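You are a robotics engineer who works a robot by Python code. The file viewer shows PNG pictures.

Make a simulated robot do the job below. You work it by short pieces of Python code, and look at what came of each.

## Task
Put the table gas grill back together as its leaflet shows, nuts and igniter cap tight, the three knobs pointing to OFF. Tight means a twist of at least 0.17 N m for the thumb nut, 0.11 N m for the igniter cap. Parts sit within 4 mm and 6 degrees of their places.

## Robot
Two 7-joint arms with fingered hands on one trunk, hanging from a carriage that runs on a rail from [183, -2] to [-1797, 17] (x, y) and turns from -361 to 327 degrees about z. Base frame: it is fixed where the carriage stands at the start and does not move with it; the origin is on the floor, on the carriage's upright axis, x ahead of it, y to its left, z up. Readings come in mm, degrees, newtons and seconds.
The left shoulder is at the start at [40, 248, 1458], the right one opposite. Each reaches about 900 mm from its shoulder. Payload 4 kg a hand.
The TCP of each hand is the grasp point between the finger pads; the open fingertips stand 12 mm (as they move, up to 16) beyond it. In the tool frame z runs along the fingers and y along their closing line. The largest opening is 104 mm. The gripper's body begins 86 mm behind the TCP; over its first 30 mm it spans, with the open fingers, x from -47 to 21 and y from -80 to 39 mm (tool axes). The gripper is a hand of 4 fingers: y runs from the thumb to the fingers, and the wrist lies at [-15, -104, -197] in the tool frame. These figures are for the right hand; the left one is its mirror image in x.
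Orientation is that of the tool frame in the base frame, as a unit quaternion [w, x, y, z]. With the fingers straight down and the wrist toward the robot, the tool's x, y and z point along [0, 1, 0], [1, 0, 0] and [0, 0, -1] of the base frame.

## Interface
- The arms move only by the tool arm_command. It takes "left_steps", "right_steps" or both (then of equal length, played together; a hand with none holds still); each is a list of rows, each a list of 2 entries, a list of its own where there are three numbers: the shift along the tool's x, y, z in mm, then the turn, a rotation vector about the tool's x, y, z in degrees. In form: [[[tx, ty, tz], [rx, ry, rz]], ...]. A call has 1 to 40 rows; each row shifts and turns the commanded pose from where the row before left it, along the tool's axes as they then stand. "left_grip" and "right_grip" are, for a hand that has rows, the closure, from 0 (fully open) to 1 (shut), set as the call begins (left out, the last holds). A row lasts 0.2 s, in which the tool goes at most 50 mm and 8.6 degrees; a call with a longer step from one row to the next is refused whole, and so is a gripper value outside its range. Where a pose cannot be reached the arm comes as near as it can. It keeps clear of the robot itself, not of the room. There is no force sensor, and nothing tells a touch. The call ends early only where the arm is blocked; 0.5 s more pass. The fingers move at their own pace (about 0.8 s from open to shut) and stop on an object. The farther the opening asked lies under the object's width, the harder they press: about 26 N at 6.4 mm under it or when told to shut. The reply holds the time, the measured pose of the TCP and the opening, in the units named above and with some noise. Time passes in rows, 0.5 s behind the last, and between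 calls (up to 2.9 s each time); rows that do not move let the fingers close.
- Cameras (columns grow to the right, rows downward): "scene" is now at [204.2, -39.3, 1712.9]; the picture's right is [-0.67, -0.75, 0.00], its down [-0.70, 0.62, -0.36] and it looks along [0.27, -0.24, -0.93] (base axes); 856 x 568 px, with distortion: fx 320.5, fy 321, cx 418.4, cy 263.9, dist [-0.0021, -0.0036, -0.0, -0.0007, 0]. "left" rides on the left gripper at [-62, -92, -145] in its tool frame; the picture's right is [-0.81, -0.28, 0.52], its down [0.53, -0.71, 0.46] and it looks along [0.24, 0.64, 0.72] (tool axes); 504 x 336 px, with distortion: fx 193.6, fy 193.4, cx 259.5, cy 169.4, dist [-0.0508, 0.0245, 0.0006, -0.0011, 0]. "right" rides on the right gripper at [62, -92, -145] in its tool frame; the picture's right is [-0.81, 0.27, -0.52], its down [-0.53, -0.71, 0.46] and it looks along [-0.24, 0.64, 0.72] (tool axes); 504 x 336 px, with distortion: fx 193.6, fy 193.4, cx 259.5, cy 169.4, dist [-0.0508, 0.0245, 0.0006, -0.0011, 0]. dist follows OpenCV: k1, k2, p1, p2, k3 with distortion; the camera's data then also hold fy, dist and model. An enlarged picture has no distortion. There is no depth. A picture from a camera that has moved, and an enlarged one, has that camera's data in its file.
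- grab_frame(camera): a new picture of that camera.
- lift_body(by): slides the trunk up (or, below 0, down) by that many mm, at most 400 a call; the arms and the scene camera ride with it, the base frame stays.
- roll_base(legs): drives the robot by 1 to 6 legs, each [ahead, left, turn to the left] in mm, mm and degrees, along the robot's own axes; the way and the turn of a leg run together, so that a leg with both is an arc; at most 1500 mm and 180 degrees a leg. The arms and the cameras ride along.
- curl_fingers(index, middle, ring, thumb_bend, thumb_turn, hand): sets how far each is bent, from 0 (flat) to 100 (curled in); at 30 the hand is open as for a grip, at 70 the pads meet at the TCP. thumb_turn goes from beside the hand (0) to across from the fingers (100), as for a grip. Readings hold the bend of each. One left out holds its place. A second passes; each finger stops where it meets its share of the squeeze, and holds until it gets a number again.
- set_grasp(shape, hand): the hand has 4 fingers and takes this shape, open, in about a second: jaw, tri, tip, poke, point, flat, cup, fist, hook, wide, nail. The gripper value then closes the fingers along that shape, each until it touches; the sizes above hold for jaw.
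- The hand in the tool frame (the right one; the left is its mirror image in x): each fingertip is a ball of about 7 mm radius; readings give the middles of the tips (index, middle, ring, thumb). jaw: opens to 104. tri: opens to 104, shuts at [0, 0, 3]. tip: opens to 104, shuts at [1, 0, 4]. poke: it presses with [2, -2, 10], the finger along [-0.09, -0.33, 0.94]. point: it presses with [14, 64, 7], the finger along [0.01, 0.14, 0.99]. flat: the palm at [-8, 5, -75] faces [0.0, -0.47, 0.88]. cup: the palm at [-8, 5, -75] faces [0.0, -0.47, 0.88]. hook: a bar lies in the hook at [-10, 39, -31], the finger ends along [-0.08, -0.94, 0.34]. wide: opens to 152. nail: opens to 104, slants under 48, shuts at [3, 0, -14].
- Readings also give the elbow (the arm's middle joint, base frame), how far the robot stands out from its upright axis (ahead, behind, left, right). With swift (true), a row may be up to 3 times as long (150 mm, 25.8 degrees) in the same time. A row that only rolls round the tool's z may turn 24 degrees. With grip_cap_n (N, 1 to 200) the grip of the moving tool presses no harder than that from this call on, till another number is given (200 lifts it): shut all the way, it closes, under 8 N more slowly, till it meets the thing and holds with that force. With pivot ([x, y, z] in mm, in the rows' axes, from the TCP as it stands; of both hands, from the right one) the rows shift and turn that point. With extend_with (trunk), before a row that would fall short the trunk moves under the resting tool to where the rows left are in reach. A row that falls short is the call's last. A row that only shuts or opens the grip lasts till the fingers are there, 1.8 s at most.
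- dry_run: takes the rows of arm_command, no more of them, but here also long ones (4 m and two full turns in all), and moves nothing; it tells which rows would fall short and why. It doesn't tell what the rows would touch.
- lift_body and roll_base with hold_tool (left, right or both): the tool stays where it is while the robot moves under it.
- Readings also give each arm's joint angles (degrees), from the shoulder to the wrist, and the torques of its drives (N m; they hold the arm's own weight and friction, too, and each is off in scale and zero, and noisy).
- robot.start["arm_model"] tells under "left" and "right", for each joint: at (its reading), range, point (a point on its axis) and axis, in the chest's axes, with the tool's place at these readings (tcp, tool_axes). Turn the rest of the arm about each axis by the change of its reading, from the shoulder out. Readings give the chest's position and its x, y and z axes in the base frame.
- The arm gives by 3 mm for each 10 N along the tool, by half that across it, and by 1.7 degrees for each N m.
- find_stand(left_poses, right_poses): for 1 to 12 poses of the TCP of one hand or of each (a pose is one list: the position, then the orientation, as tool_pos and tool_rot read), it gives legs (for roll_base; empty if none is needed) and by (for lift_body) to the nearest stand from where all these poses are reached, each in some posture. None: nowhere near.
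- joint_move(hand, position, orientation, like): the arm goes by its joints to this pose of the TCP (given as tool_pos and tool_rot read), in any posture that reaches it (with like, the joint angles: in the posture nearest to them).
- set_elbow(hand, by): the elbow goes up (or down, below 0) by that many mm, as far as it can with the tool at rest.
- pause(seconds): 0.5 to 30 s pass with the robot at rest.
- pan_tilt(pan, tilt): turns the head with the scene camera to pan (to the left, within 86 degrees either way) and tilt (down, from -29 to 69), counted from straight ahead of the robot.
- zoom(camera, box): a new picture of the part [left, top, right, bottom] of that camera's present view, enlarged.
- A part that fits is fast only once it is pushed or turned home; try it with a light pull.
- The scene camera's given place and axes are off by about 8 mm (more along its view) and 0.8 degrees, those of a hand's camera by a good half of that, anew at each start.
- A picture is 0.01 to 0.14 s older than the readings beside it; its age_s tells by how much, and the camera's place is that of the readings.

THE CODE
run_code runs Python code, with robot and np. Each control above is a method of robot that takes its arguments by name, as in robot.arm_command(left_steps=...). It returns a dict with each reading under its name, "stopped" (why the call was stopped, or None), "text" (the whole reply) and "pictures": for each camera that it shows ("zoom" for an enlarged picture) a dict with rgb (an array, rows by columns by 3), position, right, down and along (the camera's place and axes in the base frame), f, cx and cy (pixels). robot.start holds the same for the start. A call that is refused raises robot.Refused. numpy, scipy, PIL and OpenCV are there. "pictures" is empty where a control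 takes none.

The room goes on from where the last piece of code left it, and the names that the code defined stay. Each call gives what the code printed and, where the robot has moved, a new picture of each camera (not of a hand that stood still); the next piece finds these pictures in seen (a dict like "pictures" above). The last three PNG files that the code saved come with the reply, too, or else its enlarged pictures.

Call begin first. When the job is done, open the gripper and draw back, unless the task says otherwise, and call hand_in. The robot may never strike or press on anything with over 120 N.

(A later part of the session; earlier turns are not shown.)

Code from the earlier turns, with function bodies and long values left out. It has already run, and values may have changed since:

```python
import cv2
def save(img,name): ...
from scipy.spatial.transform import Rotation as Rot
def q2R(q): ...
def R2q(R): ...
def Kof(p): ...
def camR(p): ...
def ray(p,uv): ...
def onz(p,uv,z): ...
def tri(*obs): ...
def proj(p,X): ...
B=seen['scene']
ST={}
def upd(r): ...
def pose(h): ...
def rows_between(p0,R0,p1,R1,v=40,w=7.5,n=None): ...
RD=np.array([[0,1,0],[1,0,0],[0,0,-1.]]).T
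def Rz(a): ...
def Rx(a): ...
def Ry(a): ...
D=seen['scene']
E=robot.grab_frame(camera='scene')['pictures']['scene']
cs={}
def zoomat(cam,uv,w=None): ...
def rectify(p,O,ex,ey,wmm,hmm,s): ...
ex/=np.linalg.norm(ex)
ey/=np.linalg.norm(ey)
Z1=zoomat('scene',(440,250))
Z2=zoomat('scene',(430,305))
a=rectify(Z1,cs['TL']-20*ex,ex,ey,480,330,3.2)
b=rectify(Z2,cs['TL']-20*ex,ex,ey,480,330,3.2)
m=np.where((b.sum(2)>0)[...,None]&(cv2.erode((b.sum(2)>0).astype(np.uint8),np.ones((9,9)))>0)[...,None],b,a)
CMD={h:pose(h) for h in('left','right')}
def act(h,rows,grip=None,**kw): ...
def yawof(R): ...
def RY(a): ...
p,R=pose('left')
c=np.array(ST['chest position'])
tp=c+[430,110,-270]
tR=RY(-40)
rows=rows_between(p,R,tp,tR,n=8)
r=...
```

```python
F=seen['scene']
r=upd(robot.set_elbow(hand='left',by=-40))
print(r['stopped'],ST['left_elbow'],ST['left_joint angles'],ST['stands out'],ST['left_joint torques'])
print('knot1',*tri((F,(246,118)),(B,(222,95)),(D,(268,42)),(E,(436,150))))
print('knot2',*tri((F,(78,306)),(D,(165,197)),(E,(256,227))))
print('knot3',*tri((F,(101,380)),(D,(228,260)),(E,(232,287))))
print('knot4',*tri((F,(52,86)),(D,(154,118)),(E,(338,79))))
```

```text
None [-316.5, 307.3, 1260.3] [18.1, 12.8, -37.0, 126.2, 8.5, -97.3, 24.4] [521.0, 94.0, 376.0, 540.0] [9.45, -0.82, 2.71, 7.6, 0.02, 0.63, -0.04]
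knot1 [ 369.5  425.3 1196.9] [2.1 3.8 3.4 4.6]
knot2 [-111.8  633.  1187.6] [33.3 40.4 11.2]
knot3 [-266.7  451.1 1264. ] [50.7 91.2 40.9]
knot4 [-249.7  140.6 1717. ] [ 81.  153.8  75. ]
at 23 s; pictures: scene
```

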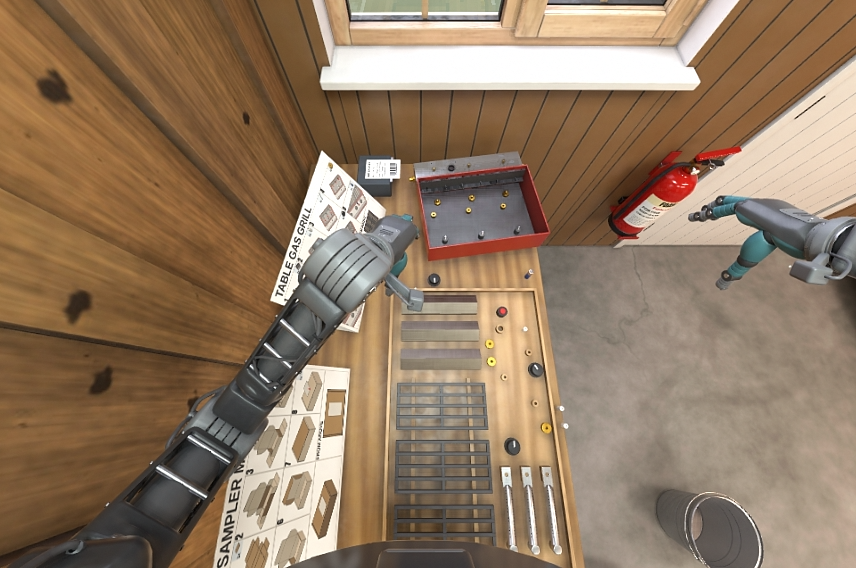

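```python
print('k',*tri((F,(78,306)),(D,(154,118)),(E,(256,227))))
print('k',*tri((F,(101,380)),(D,(165,197)),(E,(232,287))))
print('k',*tri((F,(52,86)),(E,(338,79))))
AM=robot.start['arm_model']
def fk(h,q,chest=None):
    m=AM[h];T=np.eye(4);pts=[]
    for i in range(7):
        a=np.array(m['axis'][i]);a=a/np.linalg.norm(a);pt=np.array(m['point'][i])
        pts.append(T[:3,:3]@pt+T[:3,3])
        Rr=Rot.from_rotvec(a*np.radians(q[i]-m['at'][i])).as_matrix()
        Ti=np.eye(4);Ti[:3,:3]=Rr;Ti[:3,3]=pt-Rr@pt;T=T@Ti
    p=T[:3,:3]@np.array(m['tcp'])+T[:3,3];R=T[:3,:3]@np.array(m['tool_axes']).T
    if chest is None: c=np.array(ST['chest position']);Cx=np.array(ST['chest axes']).T
    else: c,Cx=chest
    return Cx@p+c,Cx@R,np.array(pts)@Cx.T+c
for h in('left','right'):
    p,R,pts=fk(h,ST[h+'_joint angles']);print(p,ST[h+'_tool_pos'],pts[3],ST[h+'_elbow'],pts[5])
```

```text
k [-168.6  402.  1443.4] [2.4 0.7 2.2]
k [-249.3  427.9 1353.3] [3.4 0.6 3.6]
k [  32.5  381.6 1572.1] [0.4 0.4]
[ -40.9   35.5 1270.4] [-40.0, 36.5, 1270.4] [-318.7  304.5 1261.4] [-316.5, 307.3, 1260.3] [-134.2   85.4 1467.4]
[ -53.4 -464.6 1339.4] [-52.9, -464.3, 1341.1] [-383.8 -447.5 1805.9] [-383.9, -448.7, 1807.2] [-157.7 -478.7 1536.8]
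at 23 s; pictures: none, as the robot has not moved
```

```python
from scipy.optimize import least_squares
CAMT={'left':(np.array([-62,-92,-145.]),camR(dict(right=[-0.81,-0.28,0.52],down=[0.53,-0.71,0.46],along=[0.24,0.64,0.72]))),
      'right':(np.array([62,-92,-145.]),camR(dict(right=[-0.81,0.27,-0.52],down=[-0.53,-0.71,0.46],along=[-0.24,0.64,0.72])))}
C0=(np.zeros(3),np.eye(3))
q0=np.array(ST['left_joint angles'])
def cost(q):
    p,R,pts=fk('left',q,C0)
    cp=p+R@CAMT['left'][0];cR=R@CAMT['left'][1]
    d=cR.T@(np.array([400,-220,-660])-cp);d/=np.linalg.norm(d)
    want=np.array([0.62,0,1]);want/=np.linalg.norm(want)
    return np.r_[300*(d-want),0.5*(pts[3][1]-255),0.3*(p-[400,170,-250]),max(0,-pts[3][2]-300),max(0,q[3]-135)*5,0.05*(q-q0),max(0,abs(q[5])-105)*5]
rg=np.array(AM['left']['range'])
s=least_squares(cost,q0,bounds=(rg[:,0]+5,rg[:,1]-5));qL=s.x
p,R,pts=fk('left',qL,C0);print(qL,p,pts[3],pts[5],p+R@CAMT['left'][0],cost(qL)[:3]);print(R*100)
for t in np.linspace(0,1,6):
    p_,R_,pts=fk('left',q0+(qL-q0)*t);print(p_,pts[3],pts[5])
```

```text
[   9.7    2.3    5.5  128.6   45.3 -105.7  -31.5] [ 439.3  154.7 -243.3] [ 124.7  264.4 -314.3] [379.9 284.9 -71.5] [ 327.8  219.6 -114.1] [ 0.2  0.3 -0.1]
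[[ 80.6  58.9   5.1]
 [ 58.6 -78.5 -20. ]
 [ -7.8  19.1 -97.8]]
[ -40.9   35.5 1270.4] [-318.7  304.5 1261.4] [-134.2   85.4 1467.4]
[ -37.7   55.5 1282.3] [-324.8  296.6 1257.6] [-117.   119.7 1481.3]
[ -36.4   77.7 1293. ] [-331.8  289.  1254. ] [-104.7  158.1 1490.2]
[ -36.7  101.8 1302.2] [-339.4  281.6 1250.5] [ -97.7  199.3 1494. ]
[ -39.   127.6 1309.6] [-347.9  274.4 1247.2] [ -96.6  242.2 1492.8]
[ -43.5  154.8 1315.1] [-357.2  267.2 1244.1] [-101.8  285.5 1486.9]
at 23 s; pictures: none, as the robot has not moved
```

```python
p,R,pts=fk('left',qL)
r=upd(robot.joint_move(hand='left',position=p.tolist(),orientation=R2q(R),like=qL.tolist()))
print(r['stopped'],ST['left_tool_pos'],ST['left_elbow'],ST['left_joint angles'],ST['stands out'])
```

```text
stopped (left hand): the arm was blocked; the commanded pose is now the measured one [-34.8, 72.6, 1259.3] [-331.7, 350.8, 1268.3] [15.6, 20.7, -29.3, 126.7, 25.1, -89.2, 11.3] [526.0, 94.0, 423.0, 541.0]
at 25 s; pictures: scene, left
```

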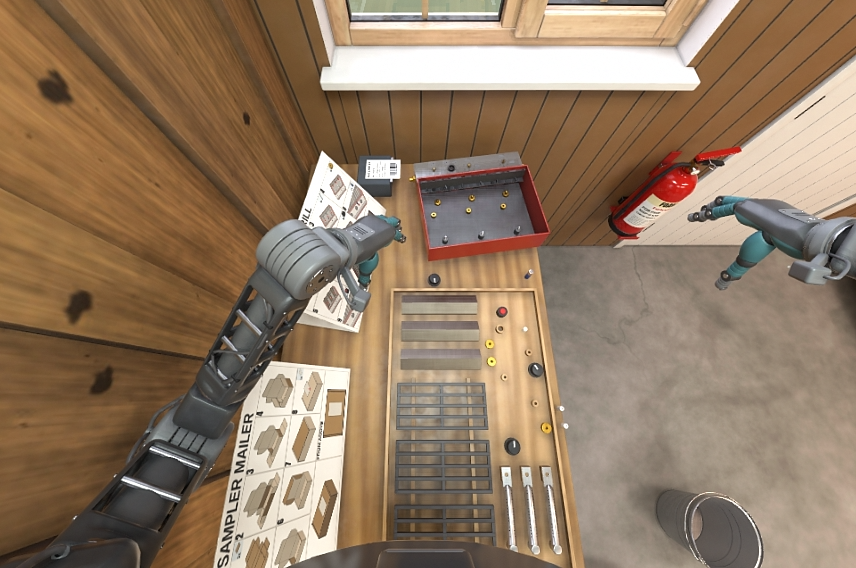

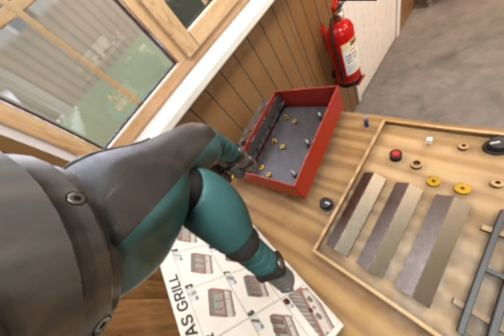

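```python
print(r['text'])
r=upd(robot.set_elbow(hand='left',by=-40))
print(r['stopped'],ST['left_tool_pos'],ST['left_elbow'],ST['left_joint angles'],ST['stands out'])
```

```text
time: 25.2
left_tool_pos: [-34.8, 72.6, 1259.3]
left_tool_rot: [0.01, 0.88, 0.474, -0.007]
left_opening: 103.6
left_shape: jaw
left_bend: [30.0, 30.0, 30.0, 30.0, 97.0]
left_fingertips: [[-6.1, 57.9, 2.9], [10.8, 58.4, 4.4], [28.1, 60.0, 1.0], [-0.4, -58.9, 2.1]]
left_joint angles: [15.6, 20.7, -29.3, 126.7, 25.1, -89.2, 11.3]
left_joint torques: [9.55, 1.12, 3.0, 7.05, 0.11, 0.51, -0.05]
left_elbow: [-331.7, 350.8, 1268.3]
right_tool_pos: [-51.2, -462.7, 1340.4]
right_tool_rot: [0.0, 0.71, 0.704, 0.0]
right_opening: 104.0
right_shape: jaw
right_bend: [30.0, 30.0, 30.0, 30.0, 97.0]
right_fingertips: [[6.6, 57.8, 3.1], [-10.9, 58.4, 4.0], [-28.1, 58.9, 0.1], [0.4, -59.4, 1.6]]
right_joint angles: [-8.5, 144.0, -31.0, 124.1, 62.0, 0.9, 71.9]
right_joint torques: [8.72, 9.42, 3.96, -5.11, 0.0, 0.34, 0.12]
right_elbow: [-385.0, -446.5, 1808.3]
trunk travel left (down, up): [-681.0, 82.0]
robot x, y, heading: [-484.8, 2.6, -0.7]
stands out: [526.0, 94.0, 423.0, 541.0]
chest position: [-482.8, 4.4, 1560.3]
chest axes: [[1.0, -0.0082, 0.0], [0.0082, 1.0, 0.0001], [0.0, -0.0001, 1.0]]
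head pan, tilt: [-0.1, 68.8]
stopped (left hand): the arm was blocked; the commanded pose is now the measured one
None [-34.9, 72.7, 1259.2] [-363.8, 275.6, 1242.6] [8.6, 6.2, -20.9, 126.7, 15.9, -94.5, -2.8] [526.0, 94.0, 339.0, 540.0]
at 26 s; pictures: scene
```

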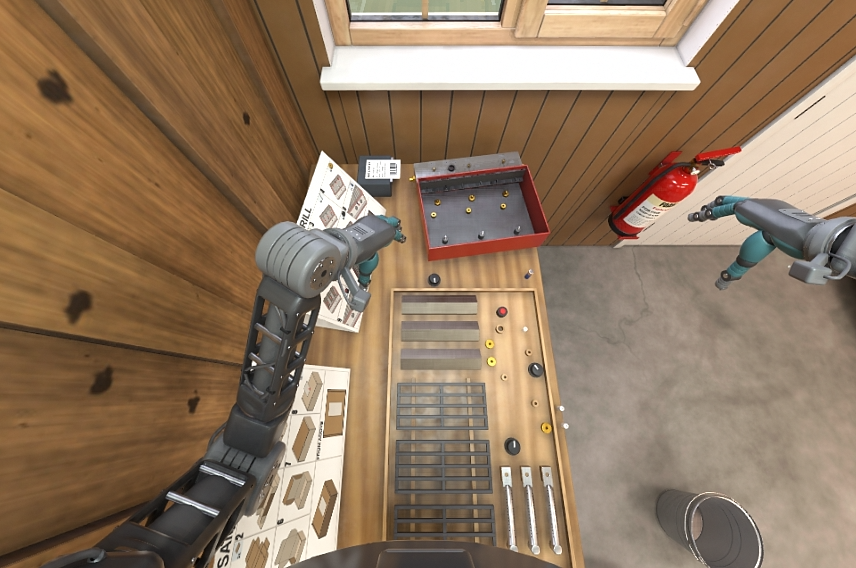

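```python
CMD['right']=pose('right')
def go(p=None,R=None,grip=None,v=40,w=7.5,n=None,h='right',check=True,**kw):
    p0,R0=CMD[h]
    p=p0 if p is None else np.array(p,float); R=R0 if R is None else R
    rows=rows_between(p0,R0,p,R,v,w,n)
    for i in range(0,len(rows),40):
        part=rows[i:i+40]
        if check and len(rows)>3:
            t=robot.dry_run(**{h+'_steps':part})['text']
            if not t.startswith('every row is in reach'):
                raise RuntimeError('dry run: '+t)
        r=act(h,part,grip,**kw)
        if r['stopped']:
            CMD[h]=pose(h); raise RuntimeError('stopped '+r['stopped'])
    CMD[h]=(p,R)
    if ST['stands out'][2]>365: print('LEFT STANDS OUT',ST['stands out'])
    return r
def err(h='right'):
    p,R=pose(h);return p-CMD[h][0],np.degrees(Rot.from_matrix(R@CMD[h][1].T).as_rotvec())
def show(h='right'):
    p,R=pose(h);e=err(h)
    print('t',ST['time'],'pos',p,'yaw %.1f'%yawof(R),'err',e[0],e[1].round(2).tolist(),'open',ST[h+'_opening'],'q',ST[h+'_joint angles'],'elb',ST[h+'_elbow'])
def grip(g,cap=None,n=1):
    kw={} if cap is None else dict(grip_cap_n=cap)
    return act('right',[[[0,0,0],[0,0,0]]]*n,g,**kw)
go([-50,-300,1120],RY(0));show()
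FT={}
for sh in('tri','tip','jaw'):
    upd(robot.set_grasp(shape=sh,hand='right'))
    for g in(0,0.5,0.65,0.75,0.85,0.92,1.0):
        grip(g);FT[sh,g]=np.array(ST['right_fingertips']);print(sh,g,ST['right_opening'],ST['right_fingertips'],ST['right_bend'])
upd(robot.set_grasp(shape='tri',hand='right'));grip(0.8)
```

```text
t 28.6 pos [ -50.6 -299.8 1119.8] yaw -0.0 err [-0.6  0.2 -0.2] [-0.08, 0.08, 0.0] open 103.5 q [-66.2, 132.1, 13.4, 121.9, 5.2, -40.6, 126.4] elb [-232.4, -480.5, 1618.9]
tri 0 101.8 [[9.2, 58.2, 3.2], [-8.9, 59.3, 3.5], [-25.2, -7.3, -54.9], [-0.4, -60.0, 2.5]] [31.0, 30.0, 95.0, 30.0, 97.0]
tri 0.5 50.6 [[8.8, 33.2, 3.7], [-8.8, 33.3, 4.7], [-25.2, -7.3, -54.9], [-0.2, -32.5, 3.3]] [50.0, 50.0, 95.0, 51.0, 100.0]
tri 0.65 37.8 [[8.9, 25.7, 3.9], [-9.0, 25.4, 4.6], [-25.2, -7.3, -54.9], [-0.9, -26.0, 2.2]] [56.0, 56.0, 95.0, 55.0, 100.0]
tri 0.75 25.5 [[8.4, 18.5, 4.0], [-8.7, 20.1, 4.4], [-25.2, -7.3, -54.9], [-0.2, -20.2, 3.0]] [60.0, 61.0, 95.0, 60.0, 100.0]
tri 0.85 13.5 [[8.0, 9.9, 3.1], [-9.2, 9.3, 1.6], [-25.1, -6.8, -58.0], [1.1, -7.2, -0.1]] [70.0, 70.0, 97.0, 65.0, 100.0]
tri 0.92 6.3 [[9.1, 11.0, 3.5], [-8.9, 10.1, 3.2], [-25.4, -6.6, -55.8], [-0.3, -10.9, 3.1]] [67.0, 68.0, 95.0, 68.0, 100.0]
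tri 1.0 0.0 [[8.8, 2.9, 4.5], [-9.1, 3.8, 3.1], [-24.5, -6.7, -56.3], [-0.4, -2.0, 1.3]] [71.0, 71.0, 96.0, 70.0, 100.0]
tip 0 90.7 [[0.1, 58.0, 2.1], [-8.7, -4.1, -47.4], [-25.2, -6.9, -55.6], [-0.3, -58.7, 1.1]] [31.0, 93.0, 95.0, 34.0, 97.0]
tip 0.5 49.0 [[-0.7, 31.8, 4.3], [-8.7, -4.1, -47.4], [-25.2, -6.9, -55.6], [-0.3, -33.3, 2.9]] [50.0, 93.0, 95.0, 53.0, 100.0]
tip 0.65 31.1 [[0.2, 21.6, 3.6], [-9.5, -3.6, -48.5], [-25.6, -6.6, -56.2], [-0.4, -22.4, 3.3]] [59.0, 93.0, 96.0, 58.0, 100.0]
tip 0.75 22.5 [[0.0, 18.2, 3.9], [-9.4, -4.2, -46.6], [-25.1, -6.4, -54.2], [0.3, -19.0, 3.2]] [61.0, 93.0, 95.0, 62.0, 100.0]
tip 0.85 13.2 [[2.5, 8.0, 2.0], [-9.3, -4.2, -49.1], [-24.4, -7.8, -57.1], [0.8, -7.6, 1.5]] [70.0, 94.0, 96.0, 66.0, 100.0]
tip 0.92 9.6 [[1.0, 11.0, 4.0], [-9.9, -4.6, -47.1], [-25.1, -7.0, -55.3], [0.4, -11.3, 2.9]] [67.0, 93.0, 95.0, 67.0, 100.0]
tip 1.0 0.0 [[2.1, 4.1, 3.1], [-9.0, -4.1, -50.2], [-25.7, -7.1, -58.7], [-2.0, -3.3, 2.0]] [70.0, 95.0, 97.0, 70.0, 100.0]
jaw 0 98.1 [[5.8, 58.4, 3.1], [-11.2, 58.2, 3.8], [-27.7, 60.0, -0.3], [-0.3, -59.4, 0.3]] [30.0, 30.0, 30.0, 34.0, 98.0]
jaw 0.5 52.0 [[6.0, 33.7, 4.1], [-11.1, 33.1, 3.7], [-26.4, 33.8, -0.3], [-0.2, -32.8, 3.5]] [50.0, 50.0, 50.0, 50.0, 100.0]
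jaw 0.65 36.3 [[6.6, 24.1, 4.0], [-10.7, 24.6, 4.2], [-26.8, 25.8, 0.1], [0.5, -23.9, 2.8]] [57.0, 57.0, 56.0, 56.0, 100.0]
jaw 0.75 24.4 [[5.4, 16.7, 2.8], [-11.3, 18.1, 2.8], [-27.3, 21.0, 0.4], [0.7, -12.9, 1.2]] [63.0, 62.0, 60.0, 62.0, 100.0]
jaw 0.85 16.1 [[5.9, 13.4, 4.3], [-10.7, 15.8, 4.2], [-26.8, 16.0, 0.7], [-0.4, -15.2, 3.2]] [65.0, 64.0, 64.0, 64.0, 100.0]
jaw 0.92 8.1 [[5.3, 10.0, 3.0], [-10.9, 10.2, 3.1], [-27.3, 11.8, 0.2], [1.0, -7.4, 1.2]] [70.0, 68.0, 67.0, 67.0, 100.0]
jaw 1.0 0.3 [[6.7, 4.6, 3.6], [-11.6, 4.0, 2.2], [-27.4, 4.2, 0.1], [0.0, -1.5, 2.1]] [70.0, 71.0, 71.0, 70.0, 100.0]
at 57 s; pictures: scene, right
```

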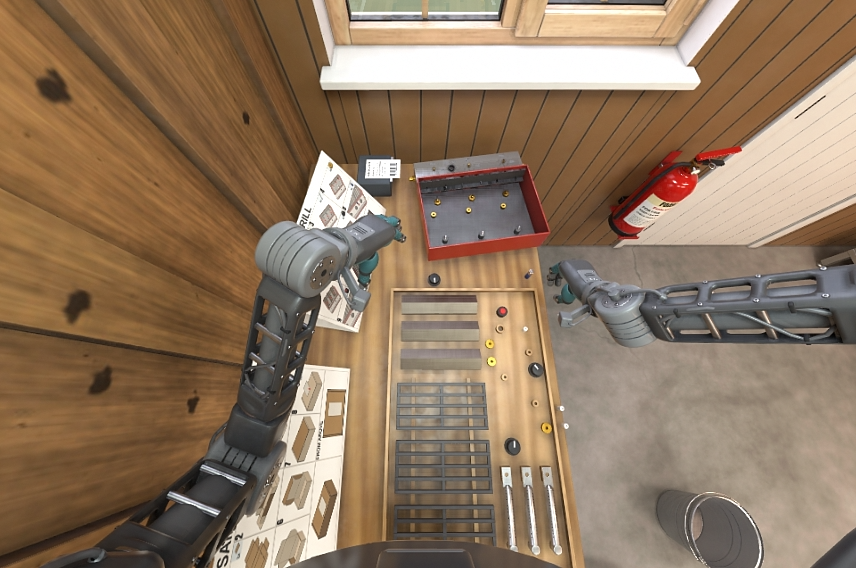

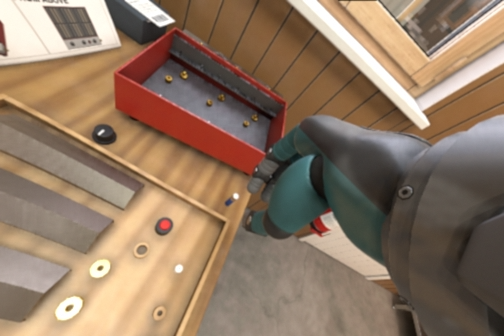

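```python
RG=np.array(AM['right']['range'])
def ik(p,R,qi,chest=None,wq=0.02,qp=None):
    qp=qi if qp is None else qp
    def c(q):
        pp,RR,_=fk('right',q,chest)
        return np.r_[pp-p,5*np.degrees(Rot.from_matrix(RR@R.T).as_rotvec()),wq*(q-qp)*[1,3,1,1,.3,.3,.3]]
    s=least_squares(c,np.clip(qi,RG[:,0]+3,RG[:,1]-3),bounds=(RG[:,0]+2,RG[:,1]-2))
    return s.x,np.linalg.norm(s.fun[:6])
qn=np.array([10,45,-40,90,0,-30,0.])
for rel in([350,-300,-670],[400,-60,-660]):
  for sg in(1,-1):
    q,e=ik(np.array(rel,float),RY(45),np.array([10,45,-40,90,0,30*sg,0.]),C0)
    print(rel,'start',q,e)
    for d in(1,-1):
        qq=q.copy()
        for yw in range(45+30*d,45+d*241,30*d):
            qq,e=ik(np.array(rel,float),RY(yw),qq,C0)
            print('   ',yw,qq,round(e,1))
            if e>2:break
```

```text
[350, -300, -670] start [ 26.9  57.2 -89.   82.1  19.7   0.3  31.1] 0.023460389861190537
    75 [ 34.   53.7 -92.8  73.1 -41.6  24.1  71.3] 0.0
    105 [ 37.5  47.2 -91.5  63.4 -54.8  46.1  59.2] 0.0
    135 [ 40.3  39.6 -90.9  55.8 -68.8  63.2  44.8] 0.0
    165 [ 41.8  33.5 -91.2  53.2 -84.7  74.7  30.1] 0.0
    195 [  41.9   30.5  -92.3   56.9 -102.3   81.5   16.4] 0.0
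    225 [  40.8   30.7  -94.5   65.1 -120.6   84.8    3.1] 0.0
    255 [  39.7   33.4  -98.6   74.8 -139.    84.6  -10.6] 0.0
    285 [  40.2   37.8 -105.4   83.5 -156.7   79.3  -24.3] 0.0
    15 [ 21.7  56.5 -86.5  88.7 -26.8 -25.   98.8] 0.0
    -15 [ 21.1  52.1 -86.9  91.3 -16.7 -49.1 113.2] 0.0
    -45 [ 22.9  45.5 -86.4  89.4  -3.7 -69.  128.7] 0.0
    -75 [ 26.3  38.8 -85.3  83.5  12.6 -82.5 145.9] 0.0
    -105 [ 30.4  33.5 -83.8  74.8  31.3 -88.8 163.5] 0.0
    -135 [ 19.3  25.3 -54.4  65.   28.3 -97.5 170. ] 0.0
    -165 [  11.5    6.2   -9.1   56.8    2.  -104.   170. ] 0.0
    -195 [ 21.4 -13.6  43.2  53.1 -34.  -99.7 170. ] 0.0
[350, -300, -670] start [ -5.8  47.1 -38.5  82.1  78.  -20.6 -52.9] 0.00539823697947181
    75 [  3.3  45.  -41.   73.   95.1 -42.1 -92.2] 0.0
    105 [  14.5   41.   -47.9   63.4   93.   -61.5 -114.2] 0.0
    135 [  23.8   35.7  -56.    55.8   85.3  -75.7 -133.3] 0.0
    165 [  29.    31.   -63.    53.2   73.7  -84.9 -150.9] 0.0
    195 [  29.9   28.7  -67.7   56.8   58.9  -90.5 -167.2] 0.0
    225 [  62.1   22.1 -135.7   66.4   89.6  -66.  -170. ] 4.5
    15 [-12.5  44.  -35.5  88.7   5.1 -20.   37.1] 0.0
    -15 [-10.2  41.5 -41.7  91.3 -19.5 -42.1  83.8] 0.0
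    -45 [ -2.7  37.6 -49.7  89.4 -16.8 -65.6 108.4] 0.0
    -75 [  6.8  33.2 -56.   83.5  -4.3 -83.6 130.3] 0.0
    -105 [ 15.5  29.3 -59.3  74.8  13.6 -93.6 152. ] 0.0
    -135 [ 19.3  25.3 -54.4  65.   28.3 -97.5 170. ] 0.0
    -165 [  11.5    6.2   -9.1   56.8    2.  -104.   170. ] 0.0
    -195 [ 21.4 -13.6  43.2  53.1 -34.  -99.7 170. ] 0.0
[400, -60, -660] start [ 18.2  28.4 -68.3  79.5  19.6 -26.9  16.8] 0.01300572641906845
    75 [ 23.8  26.8 -68.2  71.5  69.3 -31.7 -51.2] 0.0
    105 [ 31.8  20.7 -71.9  58.7  88.7 -49.5 -89.9] 0.0
    135 [  39.1   10.1  -77.3   41.7   92.   -66.9 -117.3] 0.0
    165 [  44.    -8.2  -80.7   13.3   85.8  -79.6 -147.8] 0.4
    195 [  44.   -14.   -84.6   10.5   72.3  -84.7 -166.6] 8.8
    15 [ 16.7  25.3 -71.4  81.6 -11.6 -43.8  67.9] 0.0
    -15 [ 19.6  18.7 -76.6  77.7 -15.  -65.5  97.5] 0.0
    -45 [ 24.4  10.  -80.1  68.2  -5.9 -82.7 121.3] 0.0
    -75 [ 30.    0.9 -81.4  54.1  10.1 -91.8 143.4] 0.0
    -105 [ 35.7  -8.  -81.3  35.7  29.2 -92.6 162.4] 0.0
    -135 [ 36.2 -21.  -24.3  12.1  -8.9 -89.  170. ] 4.2
[400, -60, -660] start [ 18.1  28.3 -68.   79.5  19.7 -27.   16.5] 0.012974624998422802
    75 [ 23.6  26.8 -68.   71.5  69.2 -31.9 -51.3] 0.0
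    105 [ 31.7  20.7 -71.7  58.7  88.5 -49.6 -89.9] 0.0
    135 [  39.    10.1  -77.1   41.7   91.9  -67.  -117.3] 0.0
    165 [  44.    -8.2  -80.6   13.3   85.7  -79.6 -147.8] 0.4
    195 [  44.   -14.   -84.5   10.5   72.2  -84.7 -166.6] 8.8
    15 [ 16.5  25.3 -71.1  81.6 -11.6 -43.7  67.6] 0.0
    -15 [ 19.5  18.7 -76.4  77.7 -15.1 -65.5  97.3] 0.0
    -45 [ 24.4  10.  -80.   68.2  -6.  -82.7 121.2] 0.0
    -75 [ 29.9   0.9 -81.3  54.1  10.  -91.8 143.4] 0.0
    -105 [ 35.7  -8.  -81.2  35.7  29.1 -92.6 162.4] 0.0
    -135 [ 36.2 -21.  -24.3  12.1  -8.9 -89.  170. ] 4.2
at 57 s; pictures: none, as the robot has not moved
```

```python
go([-50,-450,1200],RY(0));show()
pt=np.array([-30,-450,1150.])
q,e=ik(pt,RY(0),np.array([5,35,-40,110,0,-60,60.]));print(q,e,fk('right',q)[2][3])
r=upd(robot.joint_move(hand='right',position=pt.tolist(),orientation=R2q(RY(0)),like=q.tolist()))
print(r['stopped']);CMD['right']=(pt,RY(0));show();print(ST['stands out'],ST['left_elbow'])
```

```text
t 58.5 pos [ -52.2 -451.4 1199.2] yaw 0.0 err [-2.2 -1.4 -0.8] [0.24, 0.08, 0.0] open 18.3 q [-29.6, 123.1, -19.6, 118.2, 1.0, -15.3, 119.6] elb [-337.4, -521.4, 1694.1]
[-15.1  37.3  15.3 110.5  39.7 -63.2   0.4] 0.006856613822418664 [-484.6 -447.7 1308.1]
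None
t 62.1 pos [ -28.6 -451.5 1151.3] yaw -0.2 err [ 1.4 -1.5  1.3] [-0.16, -0.32, -0.16] open 18.3 q [-15.6, 38.2, 15.2, 110.7, 40.0, -62.5, 1.3] elb [-486.0, -452.5, 1310.5]
[526.0, 94.0, 337.0, 536.0] [-361.8, 274.7, 1240.5]
at 62 s; pictures: scene, right
```

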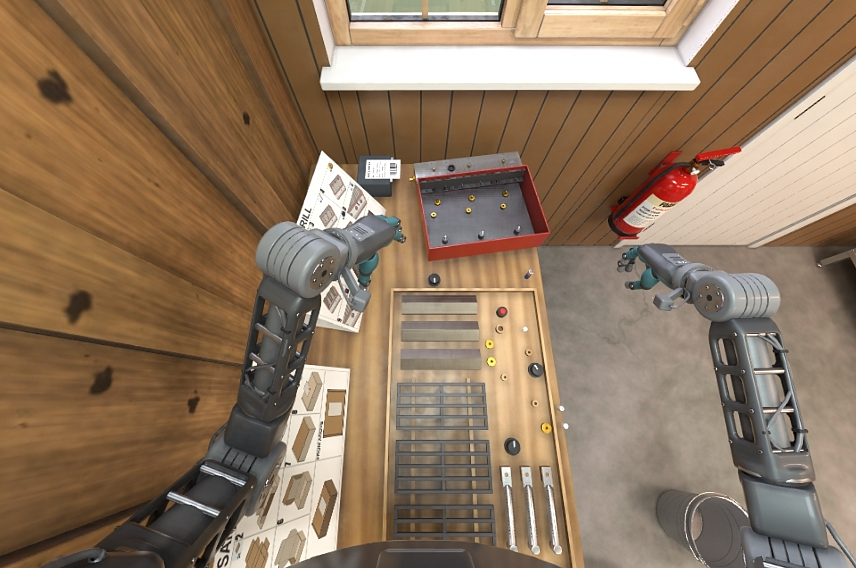

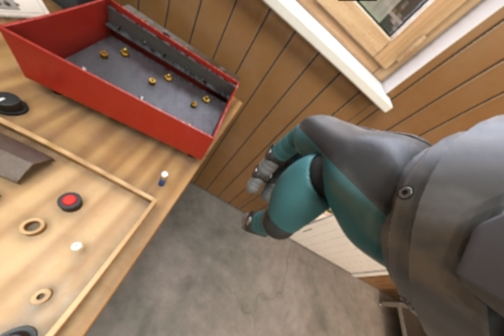

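```python
import time
t0=time.time()
F=seen['scene']
for n,f,b,d in [('cap',(502,311),(514,318),(494,225)),('nut1',(489.5,343.5),(500,356),(482,252)),('nut2',(491.5,361.5),(502,376),(483,266)),('nut3',(546,428),(566,454),(532,317)),('el0',(526,329),(541,339),(514,238)),('el1',(563,408),(584,431),(546,301)),('el2',(567,426),(589,452),(549,316))]:
    print(n,*tri((F,f),(B,b),(D,d)))
def zoomX(cam,X,w=None,base=None):
    if base is None: base=robot.grab_frame(camera=cam)['pictures'][cam]
    return zoomat(cam,proj(base,X),w)
go([-120,-400,1000],RY(0));show()
g=robot.grab_frame(camera='right')['pictures']['right']
Z=zoomat('right',proj(g,[-110,-260,870]),170);save(Z['rgb'],'a.png')
Z=zoomat('right',proj(g,[-240,-360,880]),130);save(Z['rgb'],'b.png')
print(time.time()-t0)
```

```text
cap [ -51.  -249.5  871.1] [1.  0.9 0.3]
nut1 [-146.4 -203.6  868.5] [0.5 0.4 0.7]
nut2 [-195.5 -203.3  871.1] [1.4 0.8 1.8]
nut3 [-362.5 -327.   890.1] [1.3 1.2 0.2]
el0 [-108.6 -305.6  891.4] [1.8 0.9 1.7]
el1 [-315.9 -375.4  893.2] [2.  0.8 1.5]
el2 [-359.1 -381.   887. ] [2.2 1.  2.5]
t 63.6 pos [-119.  -399.9 1000. ] yaw -0.2 err [1.  0.1 0. ] [-0.16, -0.32, -0.24] open 18.3 q [-29.6, 25.6, 9.7, 105.9, 29.0, -41.6, -2.7] elb [-563.2, -387.0, 1290.0]
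3.0863239765167236
at 64 s; pictures: scene, right, a.png, b.png
```

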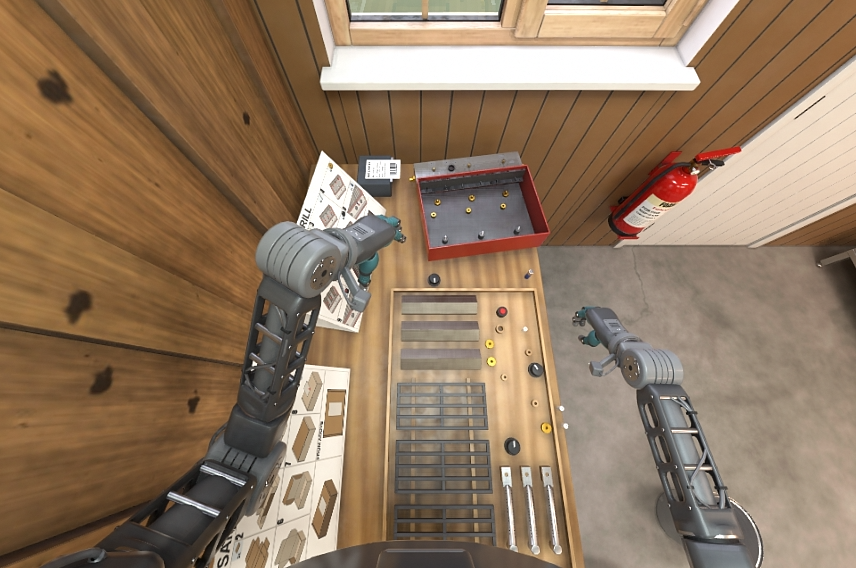

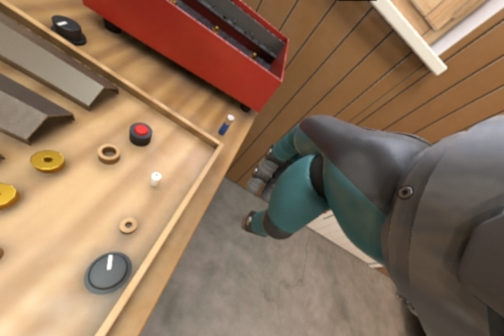

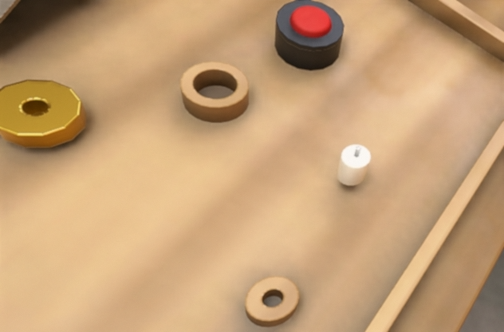

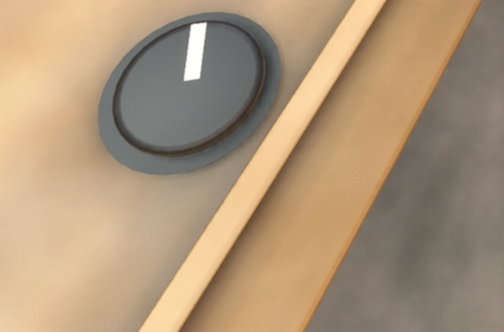

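```python
from scipy.ndimage import map_coordinates,gaussian_filter
from PIL import ImageDraw
CORR={c:np.zeros(6) for c in('scene','left','right')}
def fix(p,cam,corr=None):
    x=CORR[cam] if corr is None else corr
    R=camR(p);q=dict(p);q['position']=np.array(p['position'])+R@x[:3]
    R2=R@Rot.from_rotvec(np.radians(x[3:])).as_matrix()
    q['right'],q['down'],q['along']=R2.T;q['raw']=p;q['cam']=cam
    return q
def grab(cam): return fix(robot.grab_frame(camera=cam)['pictures'][cam],cam)
def zX(cam,X,w=None,base=None):
    if base is None: base=grab(cam)
    return fix(zoomat(cam,proj(base,X),w),cam)
def top(p,X,half=20,s=8):
    X=np.array(X,float)
    return rectify(p,X+[half,half,0],np.array([0,-1.,0]),np.array([-1.,0,0]),2*half,2*half,s)
def findcircle(p,X,r,search=8,dr=0.25,s=8):
    half=int(search+r*(1+dr)+4);im=top(p,X,half,s).astype(float)
    g=np.stack([gaussian_filter(im[...,k],1.5) for k in range(3)],-1)
    gy=np.gradient(g,axis=0);gx=np.gradient(g,axis=1)
    th=np.linspace(0,2*np.pi,48,endpoint=False);co,si=np.cos(th),np.sin(th)
    def sc(cx,cy,rr):
        xs=cx[...,None]+rr*s*co;ys=cy[...,None]+rr*s*si
        v=np.stack([map_coordinates(gx[...,k],[ys,xs],order=1)*co+map_coordinates(gy[...,k],[ys,xs],order=1)*si for k in range(3)],-1)
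        return (np.linalg.norm(v,axis=-1)**0.5).mean(-1)
    c0=half*s;best=(-1,)
    a=np.arange(-search*s,search*s+1,2.);CX,CY=np.meshgrid(c0+a,c0+a)
    for rr in np.arange(r*(1-dr),r*(1+dr)+1e-6,0.25):
        m=sc(CX,CY,rr);i=np.unravel_index(m.argmax(),m.shape)
        if m[i]>best[0]:best=(m[i],CX[i],CY[i],rr)
    a=np.arange(-2,2.1,.4);CX,CY=np.meshgrid(best[1]+a,best[2]+a)
    for rr in best[3]+np.arange(-.2,.21,.05):
        m=sc(CX,CY,rr);i=np.unravel_index(m.argmax(),m.shape)
        if m[i]>best[0]:best=(m[i],CX[i],CY[i],rr)
    P=np.array(X,float)+[half-best[2]/s,half-best[1]/s,0]
    vis=np.ascontiguousarray(im.astype(np.uint8));cv2.circle(vis,(int(best[1]*16),int(best[2]*16)),int(best[3]*s*16),(0,255,0),1,cv2.LINE_AA,4)
    return P,best[3],best[0],vis
def mosaic(ims,name,cols=4,size=None,labels=None):
    if size: ims=[cv2.resize(i,size,interpolation=cv2.INTER_AREA) for i in ims]
    h=max(i.shape[0] for i in ims);w=max(i.shape[1] for i in ims);cols=min(cols,len(ims));rws=-(-len(ims)//cols)
    M=np.zeros((rws*h,cols*w,3),np.uint8)
    for k,i in enumerate(ims):
        y,x=k//cols*h,k%cols*w;M[y:y+i.shape[0],x:x+i.shape[1]]=i
        if labels: cv2.putText(M,str(labels[k]),(x+3,y+14),0,.45,(0,255,255),1,cv2.LINE_AA)
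    save(M,name)
F=grab('scene');g=grab('right')
PT={}
for n,f,h in [('cap',(502.5,311),(142,129)),('ring0',(500,328.5),(108,152)),('nut1',(489.5,343.5),(47,159)),('ring1',(528.5,352.5),(128,225))]:
    PT[n],e=tri((F,f),(g,h));print(n,PT[n],e)
PT['nut2']=onz(F,(491.5,361.5),PT['nut1'][2]);PT['ring2']=onz(F,(504.5,377),PT['ring1'][2]);PT['ring3']=onz(F,(535.5,403),PT['ring1'][2]);PT['nut3']=onz(F,(546,428),PT['nut1'][2])
RAD=dict(cap=7.5,ring0=7.7,nut1=4.2,nut2=4.2,nut3=4.2,ring1=3.3,ring2=3.3,ring3=3.3)
ims=[];lab=[]
for cam,b in(('scene',F),('right',g)):
    for n in PT:
        uv=proj(b,PT[n])
        if cam=='right' and not(15<uv[0]<235 and 15<uv[1]<320): continue
        z=zX(cam,PT[n],base=b);P,r_,s_,v=findcircle(z,PT[n],RAD[n],6);ims.append(v);lab.append(f'{n} {r_:.1f} {s_:.1f}')
mosaic(ims,'m.png',4,(260,260),lab)
```

```text
cap [ -56.7 -243.6  908.1] [4.1 4.1]
ring0 [-103.5 -233.8  897.1] [5. 5.]
nut1 [-142.5 -200.4  893.8] [6.8 6.8]
ring1 [-168.4 -303.9  904.1] [7.5 7.5]
at 64 s; pictures: m.png
```

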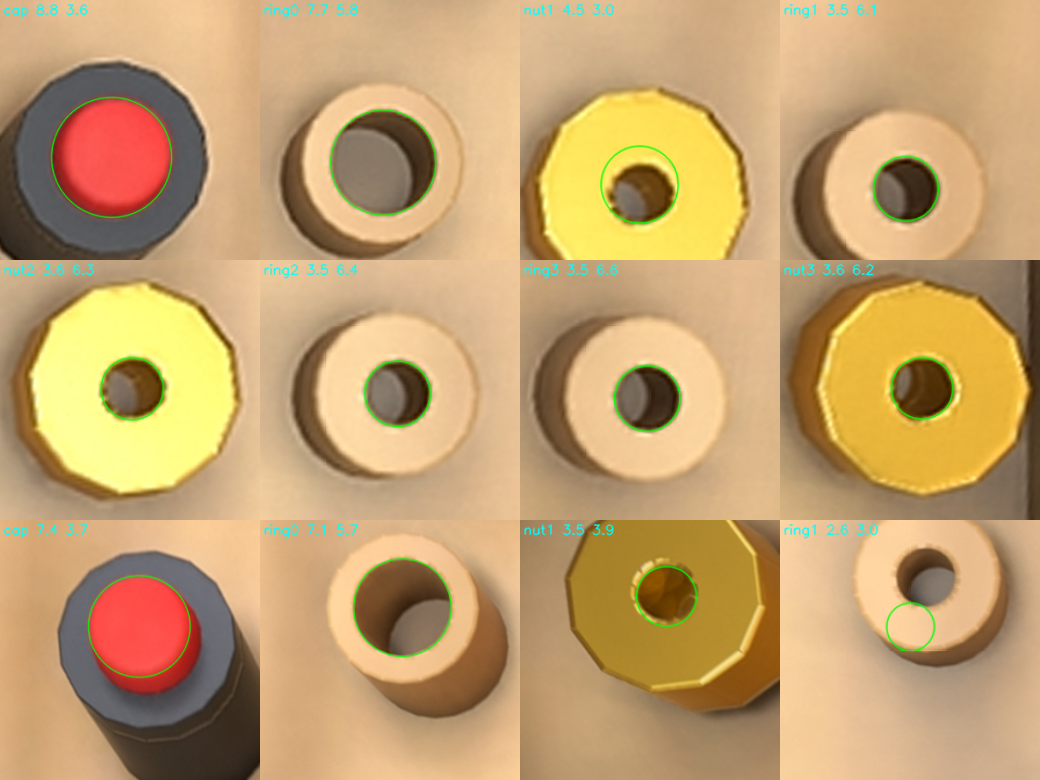

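```python
for n,f in [('ring0',(500,328.5)),('nut1',(489.5,343.5)),('ring1',(528.5,352.5)),('nut2',(491.5,361.5)),('ring2',(504.5,377)),('ring3',(535.5,403)),('nut3',(546,428))]:
    PT[n]=onz(F,f,880)
PT.pop('cap');RAD.update(nut1=3.6,nut2=3.6,nut3=3.6,ring0=7.7,ring1=3.5,ring2=3.5,ring3=3.5)
VIEWS=[]
def free_right(uv): return 20<uv[0]<228 and 20<uv[1]<316
def collect(cam,names,w=None):
    b=grab(cam);got=[]
    for n in names:
        uv=proj(b,PT[n])
        if cam=='right' and not free_right(uv): continue
        if cam=='left' and not(300<uv[0]<490 and 15<uv[1]<320): continue
        if cam=='scene' and not(20<uv[0]<836 and 20<uv[1]<540): continue
        VIEWS.append(dict(cam=cam,n=n,p=zoomat(cam,uv,w),t=ST['time']));got.append(n)
    return got
def aimpose(X,yaw,dist,uv=(140,190),R=None):
    R=RY(yaw) if R is None else R
    d=np.array([(uv[0]-259.5)/193.6,(uv[1]-169.4)/193.4,1]);d/=np.linalg.norm(d)
    cp=np.array(X)-R@CAMT['right'][1]@d*dist
    return cp-R@CAMT['right'][0],R
names=list(PT)
print(collect('scene',names),collect('left',names),collect('right',names))
for yw,dist in[(-50,300),(-20,400),(10,290),(50,310),(90,300),(90,400),(130,310)]:
    p,R=aimpose([-170,-260,875],yw,dist);print(p)
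    assert p[2]>960
    go(p,R);upd(robot.pause(seconds=0.5));show();print(collect('right',names))
```

```text
['ring0', 'nut1', 'ring1', 'nut2', 'ring2', 'ring3', 'nut3'] ['ring0', 'nut1', 'ring1', 'nut2'] ['ring0', 'nut1', 'ring1']
[-263.4 -324.6 1007.3]
t 67.1 pos [-262.1 -325.6 1008.2] yaw -50.1 err [ 1.3 -1.   0.9] [0.03, 0.25, -0.12] open 18.4 q [-49.5, 11.6, -3.5, 124.8, -31.7, -59.6, 74.3] elb [-667.5, -306.9, 1328.8]
['ring0', 'nut1', 'ring1', 'nut2', 'ring2', 'ring3']
[-256.5 -366.9 1099.7]
t 69.0 pos [-255.7 -367.5 1100.7] yaw -19.8 err [ 0.8 -0.6  1. ] [-0.07, 0.09, 0.21] open 18.4 q [-66.0, 34.8, 13.8, 139.2, -3.1, -46.9, 53.9] elb [-675.0, -434.5, 1427.6]
['ring0', 'nut1', 'ring1', 'nut2', 'ring2', 'ring3']
[-157.7 -370.9  998. ]
t 70.8 pos [-157.5 -370.9  998.5] yaw 10.0 err [ 0.2 -0.   0.5] [-0.09, 0.07, -0.02] open 18.4 q [-34.4, 58.9, -13.0, 109.6, 15.5, -24.8, 37.7] elb [-521.4, -518.1, 1402.0]
['ring0', 'nut1', 'ring1', 'nut2', 'ring2']
[ -91.1 -344.5 1016.5]
t 72.9 pos [ -91.9 -344.8 1016.9] yaw 50.0 err [-0.8 -0.3  0.4] [-0.11, 0.04, 0.01] open 18.4 q [17.8, 71.5, -61.8, 97.2, 97.1, -21.1, -50.7] elb [-393.5, -544.5, 1441.6]
['ring0', 'nut1', 'ring1', 'nut2', 'ring2']
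[ -57.  -270.6 1007.3]
t 75.1 pos [ -56.2 -269.9 1006.7] yaw 89.9 err [ 0.8  0.7 -0.6] [0.11, -0.11, -0.11] open 18.4 q [29.8, 53.3, -62.2, 81.6, 101.7, -52.7, -86.9] elb [-326.6, -491.3, 1377.9]
['ring0', 'nut1', 'ring1', 'nut2', 'ring2']
[ -40.  -304.8 1099.7]
t 76.6 pos [ -39.4 -305.6 1100.4] yaw 89.9 err [ 0.6 -0.8  0.7] [0.11, -0.11, -0.11] open 18.4 q [33.7, 61.9, -57.3, 89.7, 104.8, -60.7, -82.4] elb [-335.7, -520.1, 1417.5]
['ring0', 'nut1', 'ring1', 'nut2', 'ring2', 'ring3']
[ -73.1 -197.  1016.5]
t 78.7 pos [ -73.8 -196.7 1016.8] yaw 130.0 err [-0.7  0.3  0.3] [0.08, -0.22, -0.01] open 18.4 q [39.1, 40.3, -68.9, 77.0, 94.1, -75.4, -106.7] elb [-268.1, -435.0, 1358.9]
['ring0', 'nut1', 'ring1', 'nut2', 'ring2', 'ring3', 'nut3']
at 79 s; pictures: scene, right, 178_zoom.png, 179_zoom.png, 180_zoom.png
```

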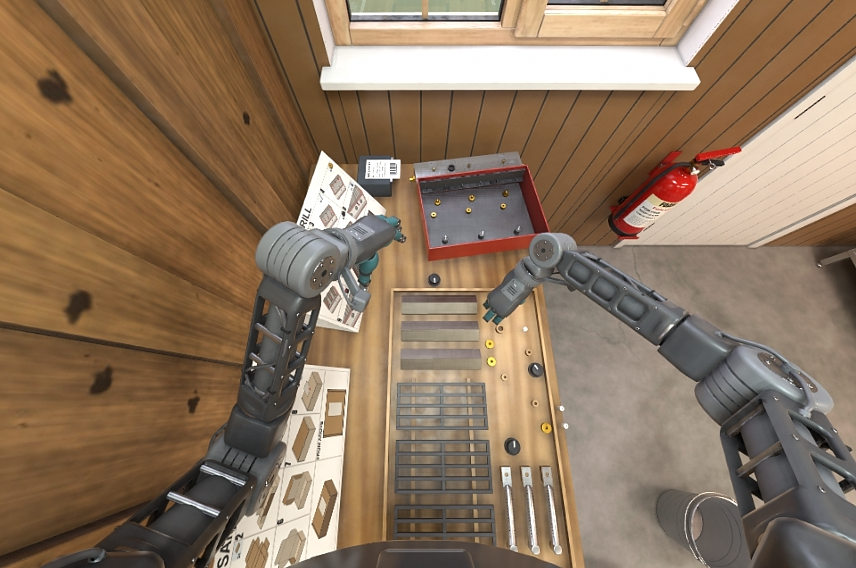

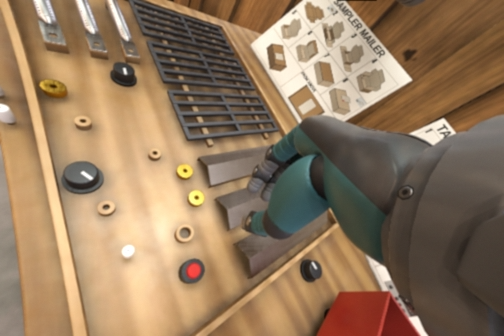

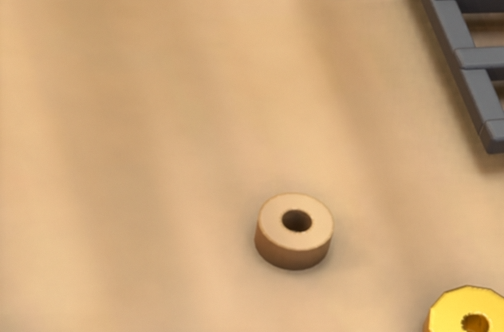

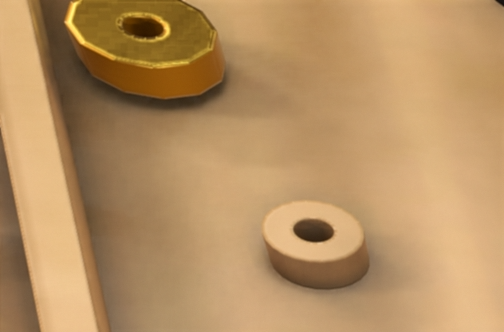

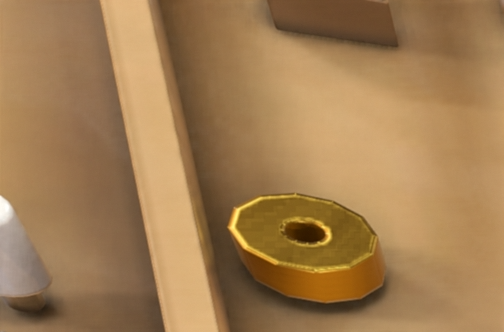

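```python
def detect(v,search=14,dr=0.12):
    p=fix(v['p'],v['cam']);P,r_,s_,vis=findcircle(p,PT[v['n']],RAD[v['n']],search,dr,s=6)
    v['uv']=proj(p,P);v['r']=r_;v['s']=s_;v['vis']=vis
CAMS=['scene','left','right']
def bundle(views,free=CAMS):
    ns=sorted({v['n'] for v in views})
    for v in views:
        p=v['p'];v['o']=np.array(p['position']);v['R']=camR(p)
        d=np.array([(v['uv'][0]-p['cx'])/p['f'],(v['uv'][1]-p['cy'])/p['f'],1]);v['d']=d/np.linalg.norm(d)
    x0=np.r_[np.concatenate([CORR[c] for c in free]),np.concatenate([PT[n] for n in ns])]
    nf=6*len(free)
    def res(x):
        cs_={c:(x[6*free.index(c):6*free.index(c)+6] if c in free else CORR[c]) for c in CAMS}
        Rs={c:Rot.from_rotvec(np.radians(cs_[c][3:])).as_matrix() for c in CAMS};out=[]
        for v in views:
            X=x[nf+3*ns.index(v['n']):][:3];o=v['o']+v['R']@cs_[v['cam']][:3];d=v['R']@Rs[v['cam']]@v['d']
            out.append(np.cross(d,X-o)/0.5)
        pr=[cs_[c]/([8,8,12,.8,.8,.8] if c=='scene' else [4,4,6,.5,.5,.5]) for c in free]
        return np.r_[np.concatenate(out),np.concatenate(pr)]
    s=least_squares(res,x0,loss='soft_l1',f_scale=1.5)
    for i,c in enumerate(free): CORR[c]=s.x[6*i:6*i+6].copy()
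    for i,n in enumerate(ns): PT[n]=s.x[nf+3*i:nf+3*i+3].copy()
    e=np.linalg.norm(s.fun[:3*len(views)].reshape(-1,3),axis=1)*.5
    for v,k in zip(views,e): v['e']=k
    return e
for v in VIEWS: detect(v)
e=bundle(VIEWS);print(e)
for v in VIEWS: detect(v,4)
e=bundle(VIEWS);print(e)
for c in CAMS: print(c,CORR[c].round(2).tolist())
for n in PT: print(n,PT[n])
mosaic([v['vis'] for v in VIEWS],'m.png',10,(130,130),[f"{v['cam'][0]} {v['r']:.1f} {v['e']:.1f}" for v in VIEWS])
```

```text
[ 0.1  0.6 21.9  1.6  1.8  5.2  1.8  1.7  0.3 11.2  1.8  8.2  8.7 27.9  1.6  8.8  5.3  3.4  3.8  5.3  1.3  3.8  4.6  2.   4.4  0.5  2.5  8.9  0.7  0.4  3.
  0.4  2.2 21.5  2.   2.1  1.6  0.6  8.8  8.7  0.8  2.3  2.9  8.2  2.8  0.5  2.6  0.5  0.2  4.   6.3  2.6  0.7  0.9]
[0.3 0.6 0.6 3.5 2.  1.9 8.5 3.4 0.9 5.4 1.4 3.9 4.8 3.9 1.4 0.7 2.4 3.9 2.2 0.8 1.8 2.  1.2 1.2 2.8 0.9 1.  2.1 1.3 0.9 4.4 0.5 0.3 5.5 0.7 2.8 1.5 1.  2.4
 2.9 1.5 1.  0.4 1.8 3.1 0.7 1.3 0.3 0.8 1.9 1.3 0.5 0.9 1.1]
scene [3.26, -1.68, 43.88, 0.05, 0.33, -0.11]
left [-11.94, 1.92, -2.18, 4.02, 1.51, 2.27]
right [-0.15, -4.66, 8.73, 0.46, -0.65, -0.35]
ring0 [ -97.  -231.4  899.1]
nut1 [-136.6 -199.6  896.6]
ring1 [-183.8 -310.8  888.7]
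nut2 [-184.8 -203.3  880.2]
ring2 [-220.9 -230.2  890.1]
ring3 [-283.8 -301.7  889.9]
nut3 [-341.7 -332.3  890. ]
at 79 s; pictures: m.png
```

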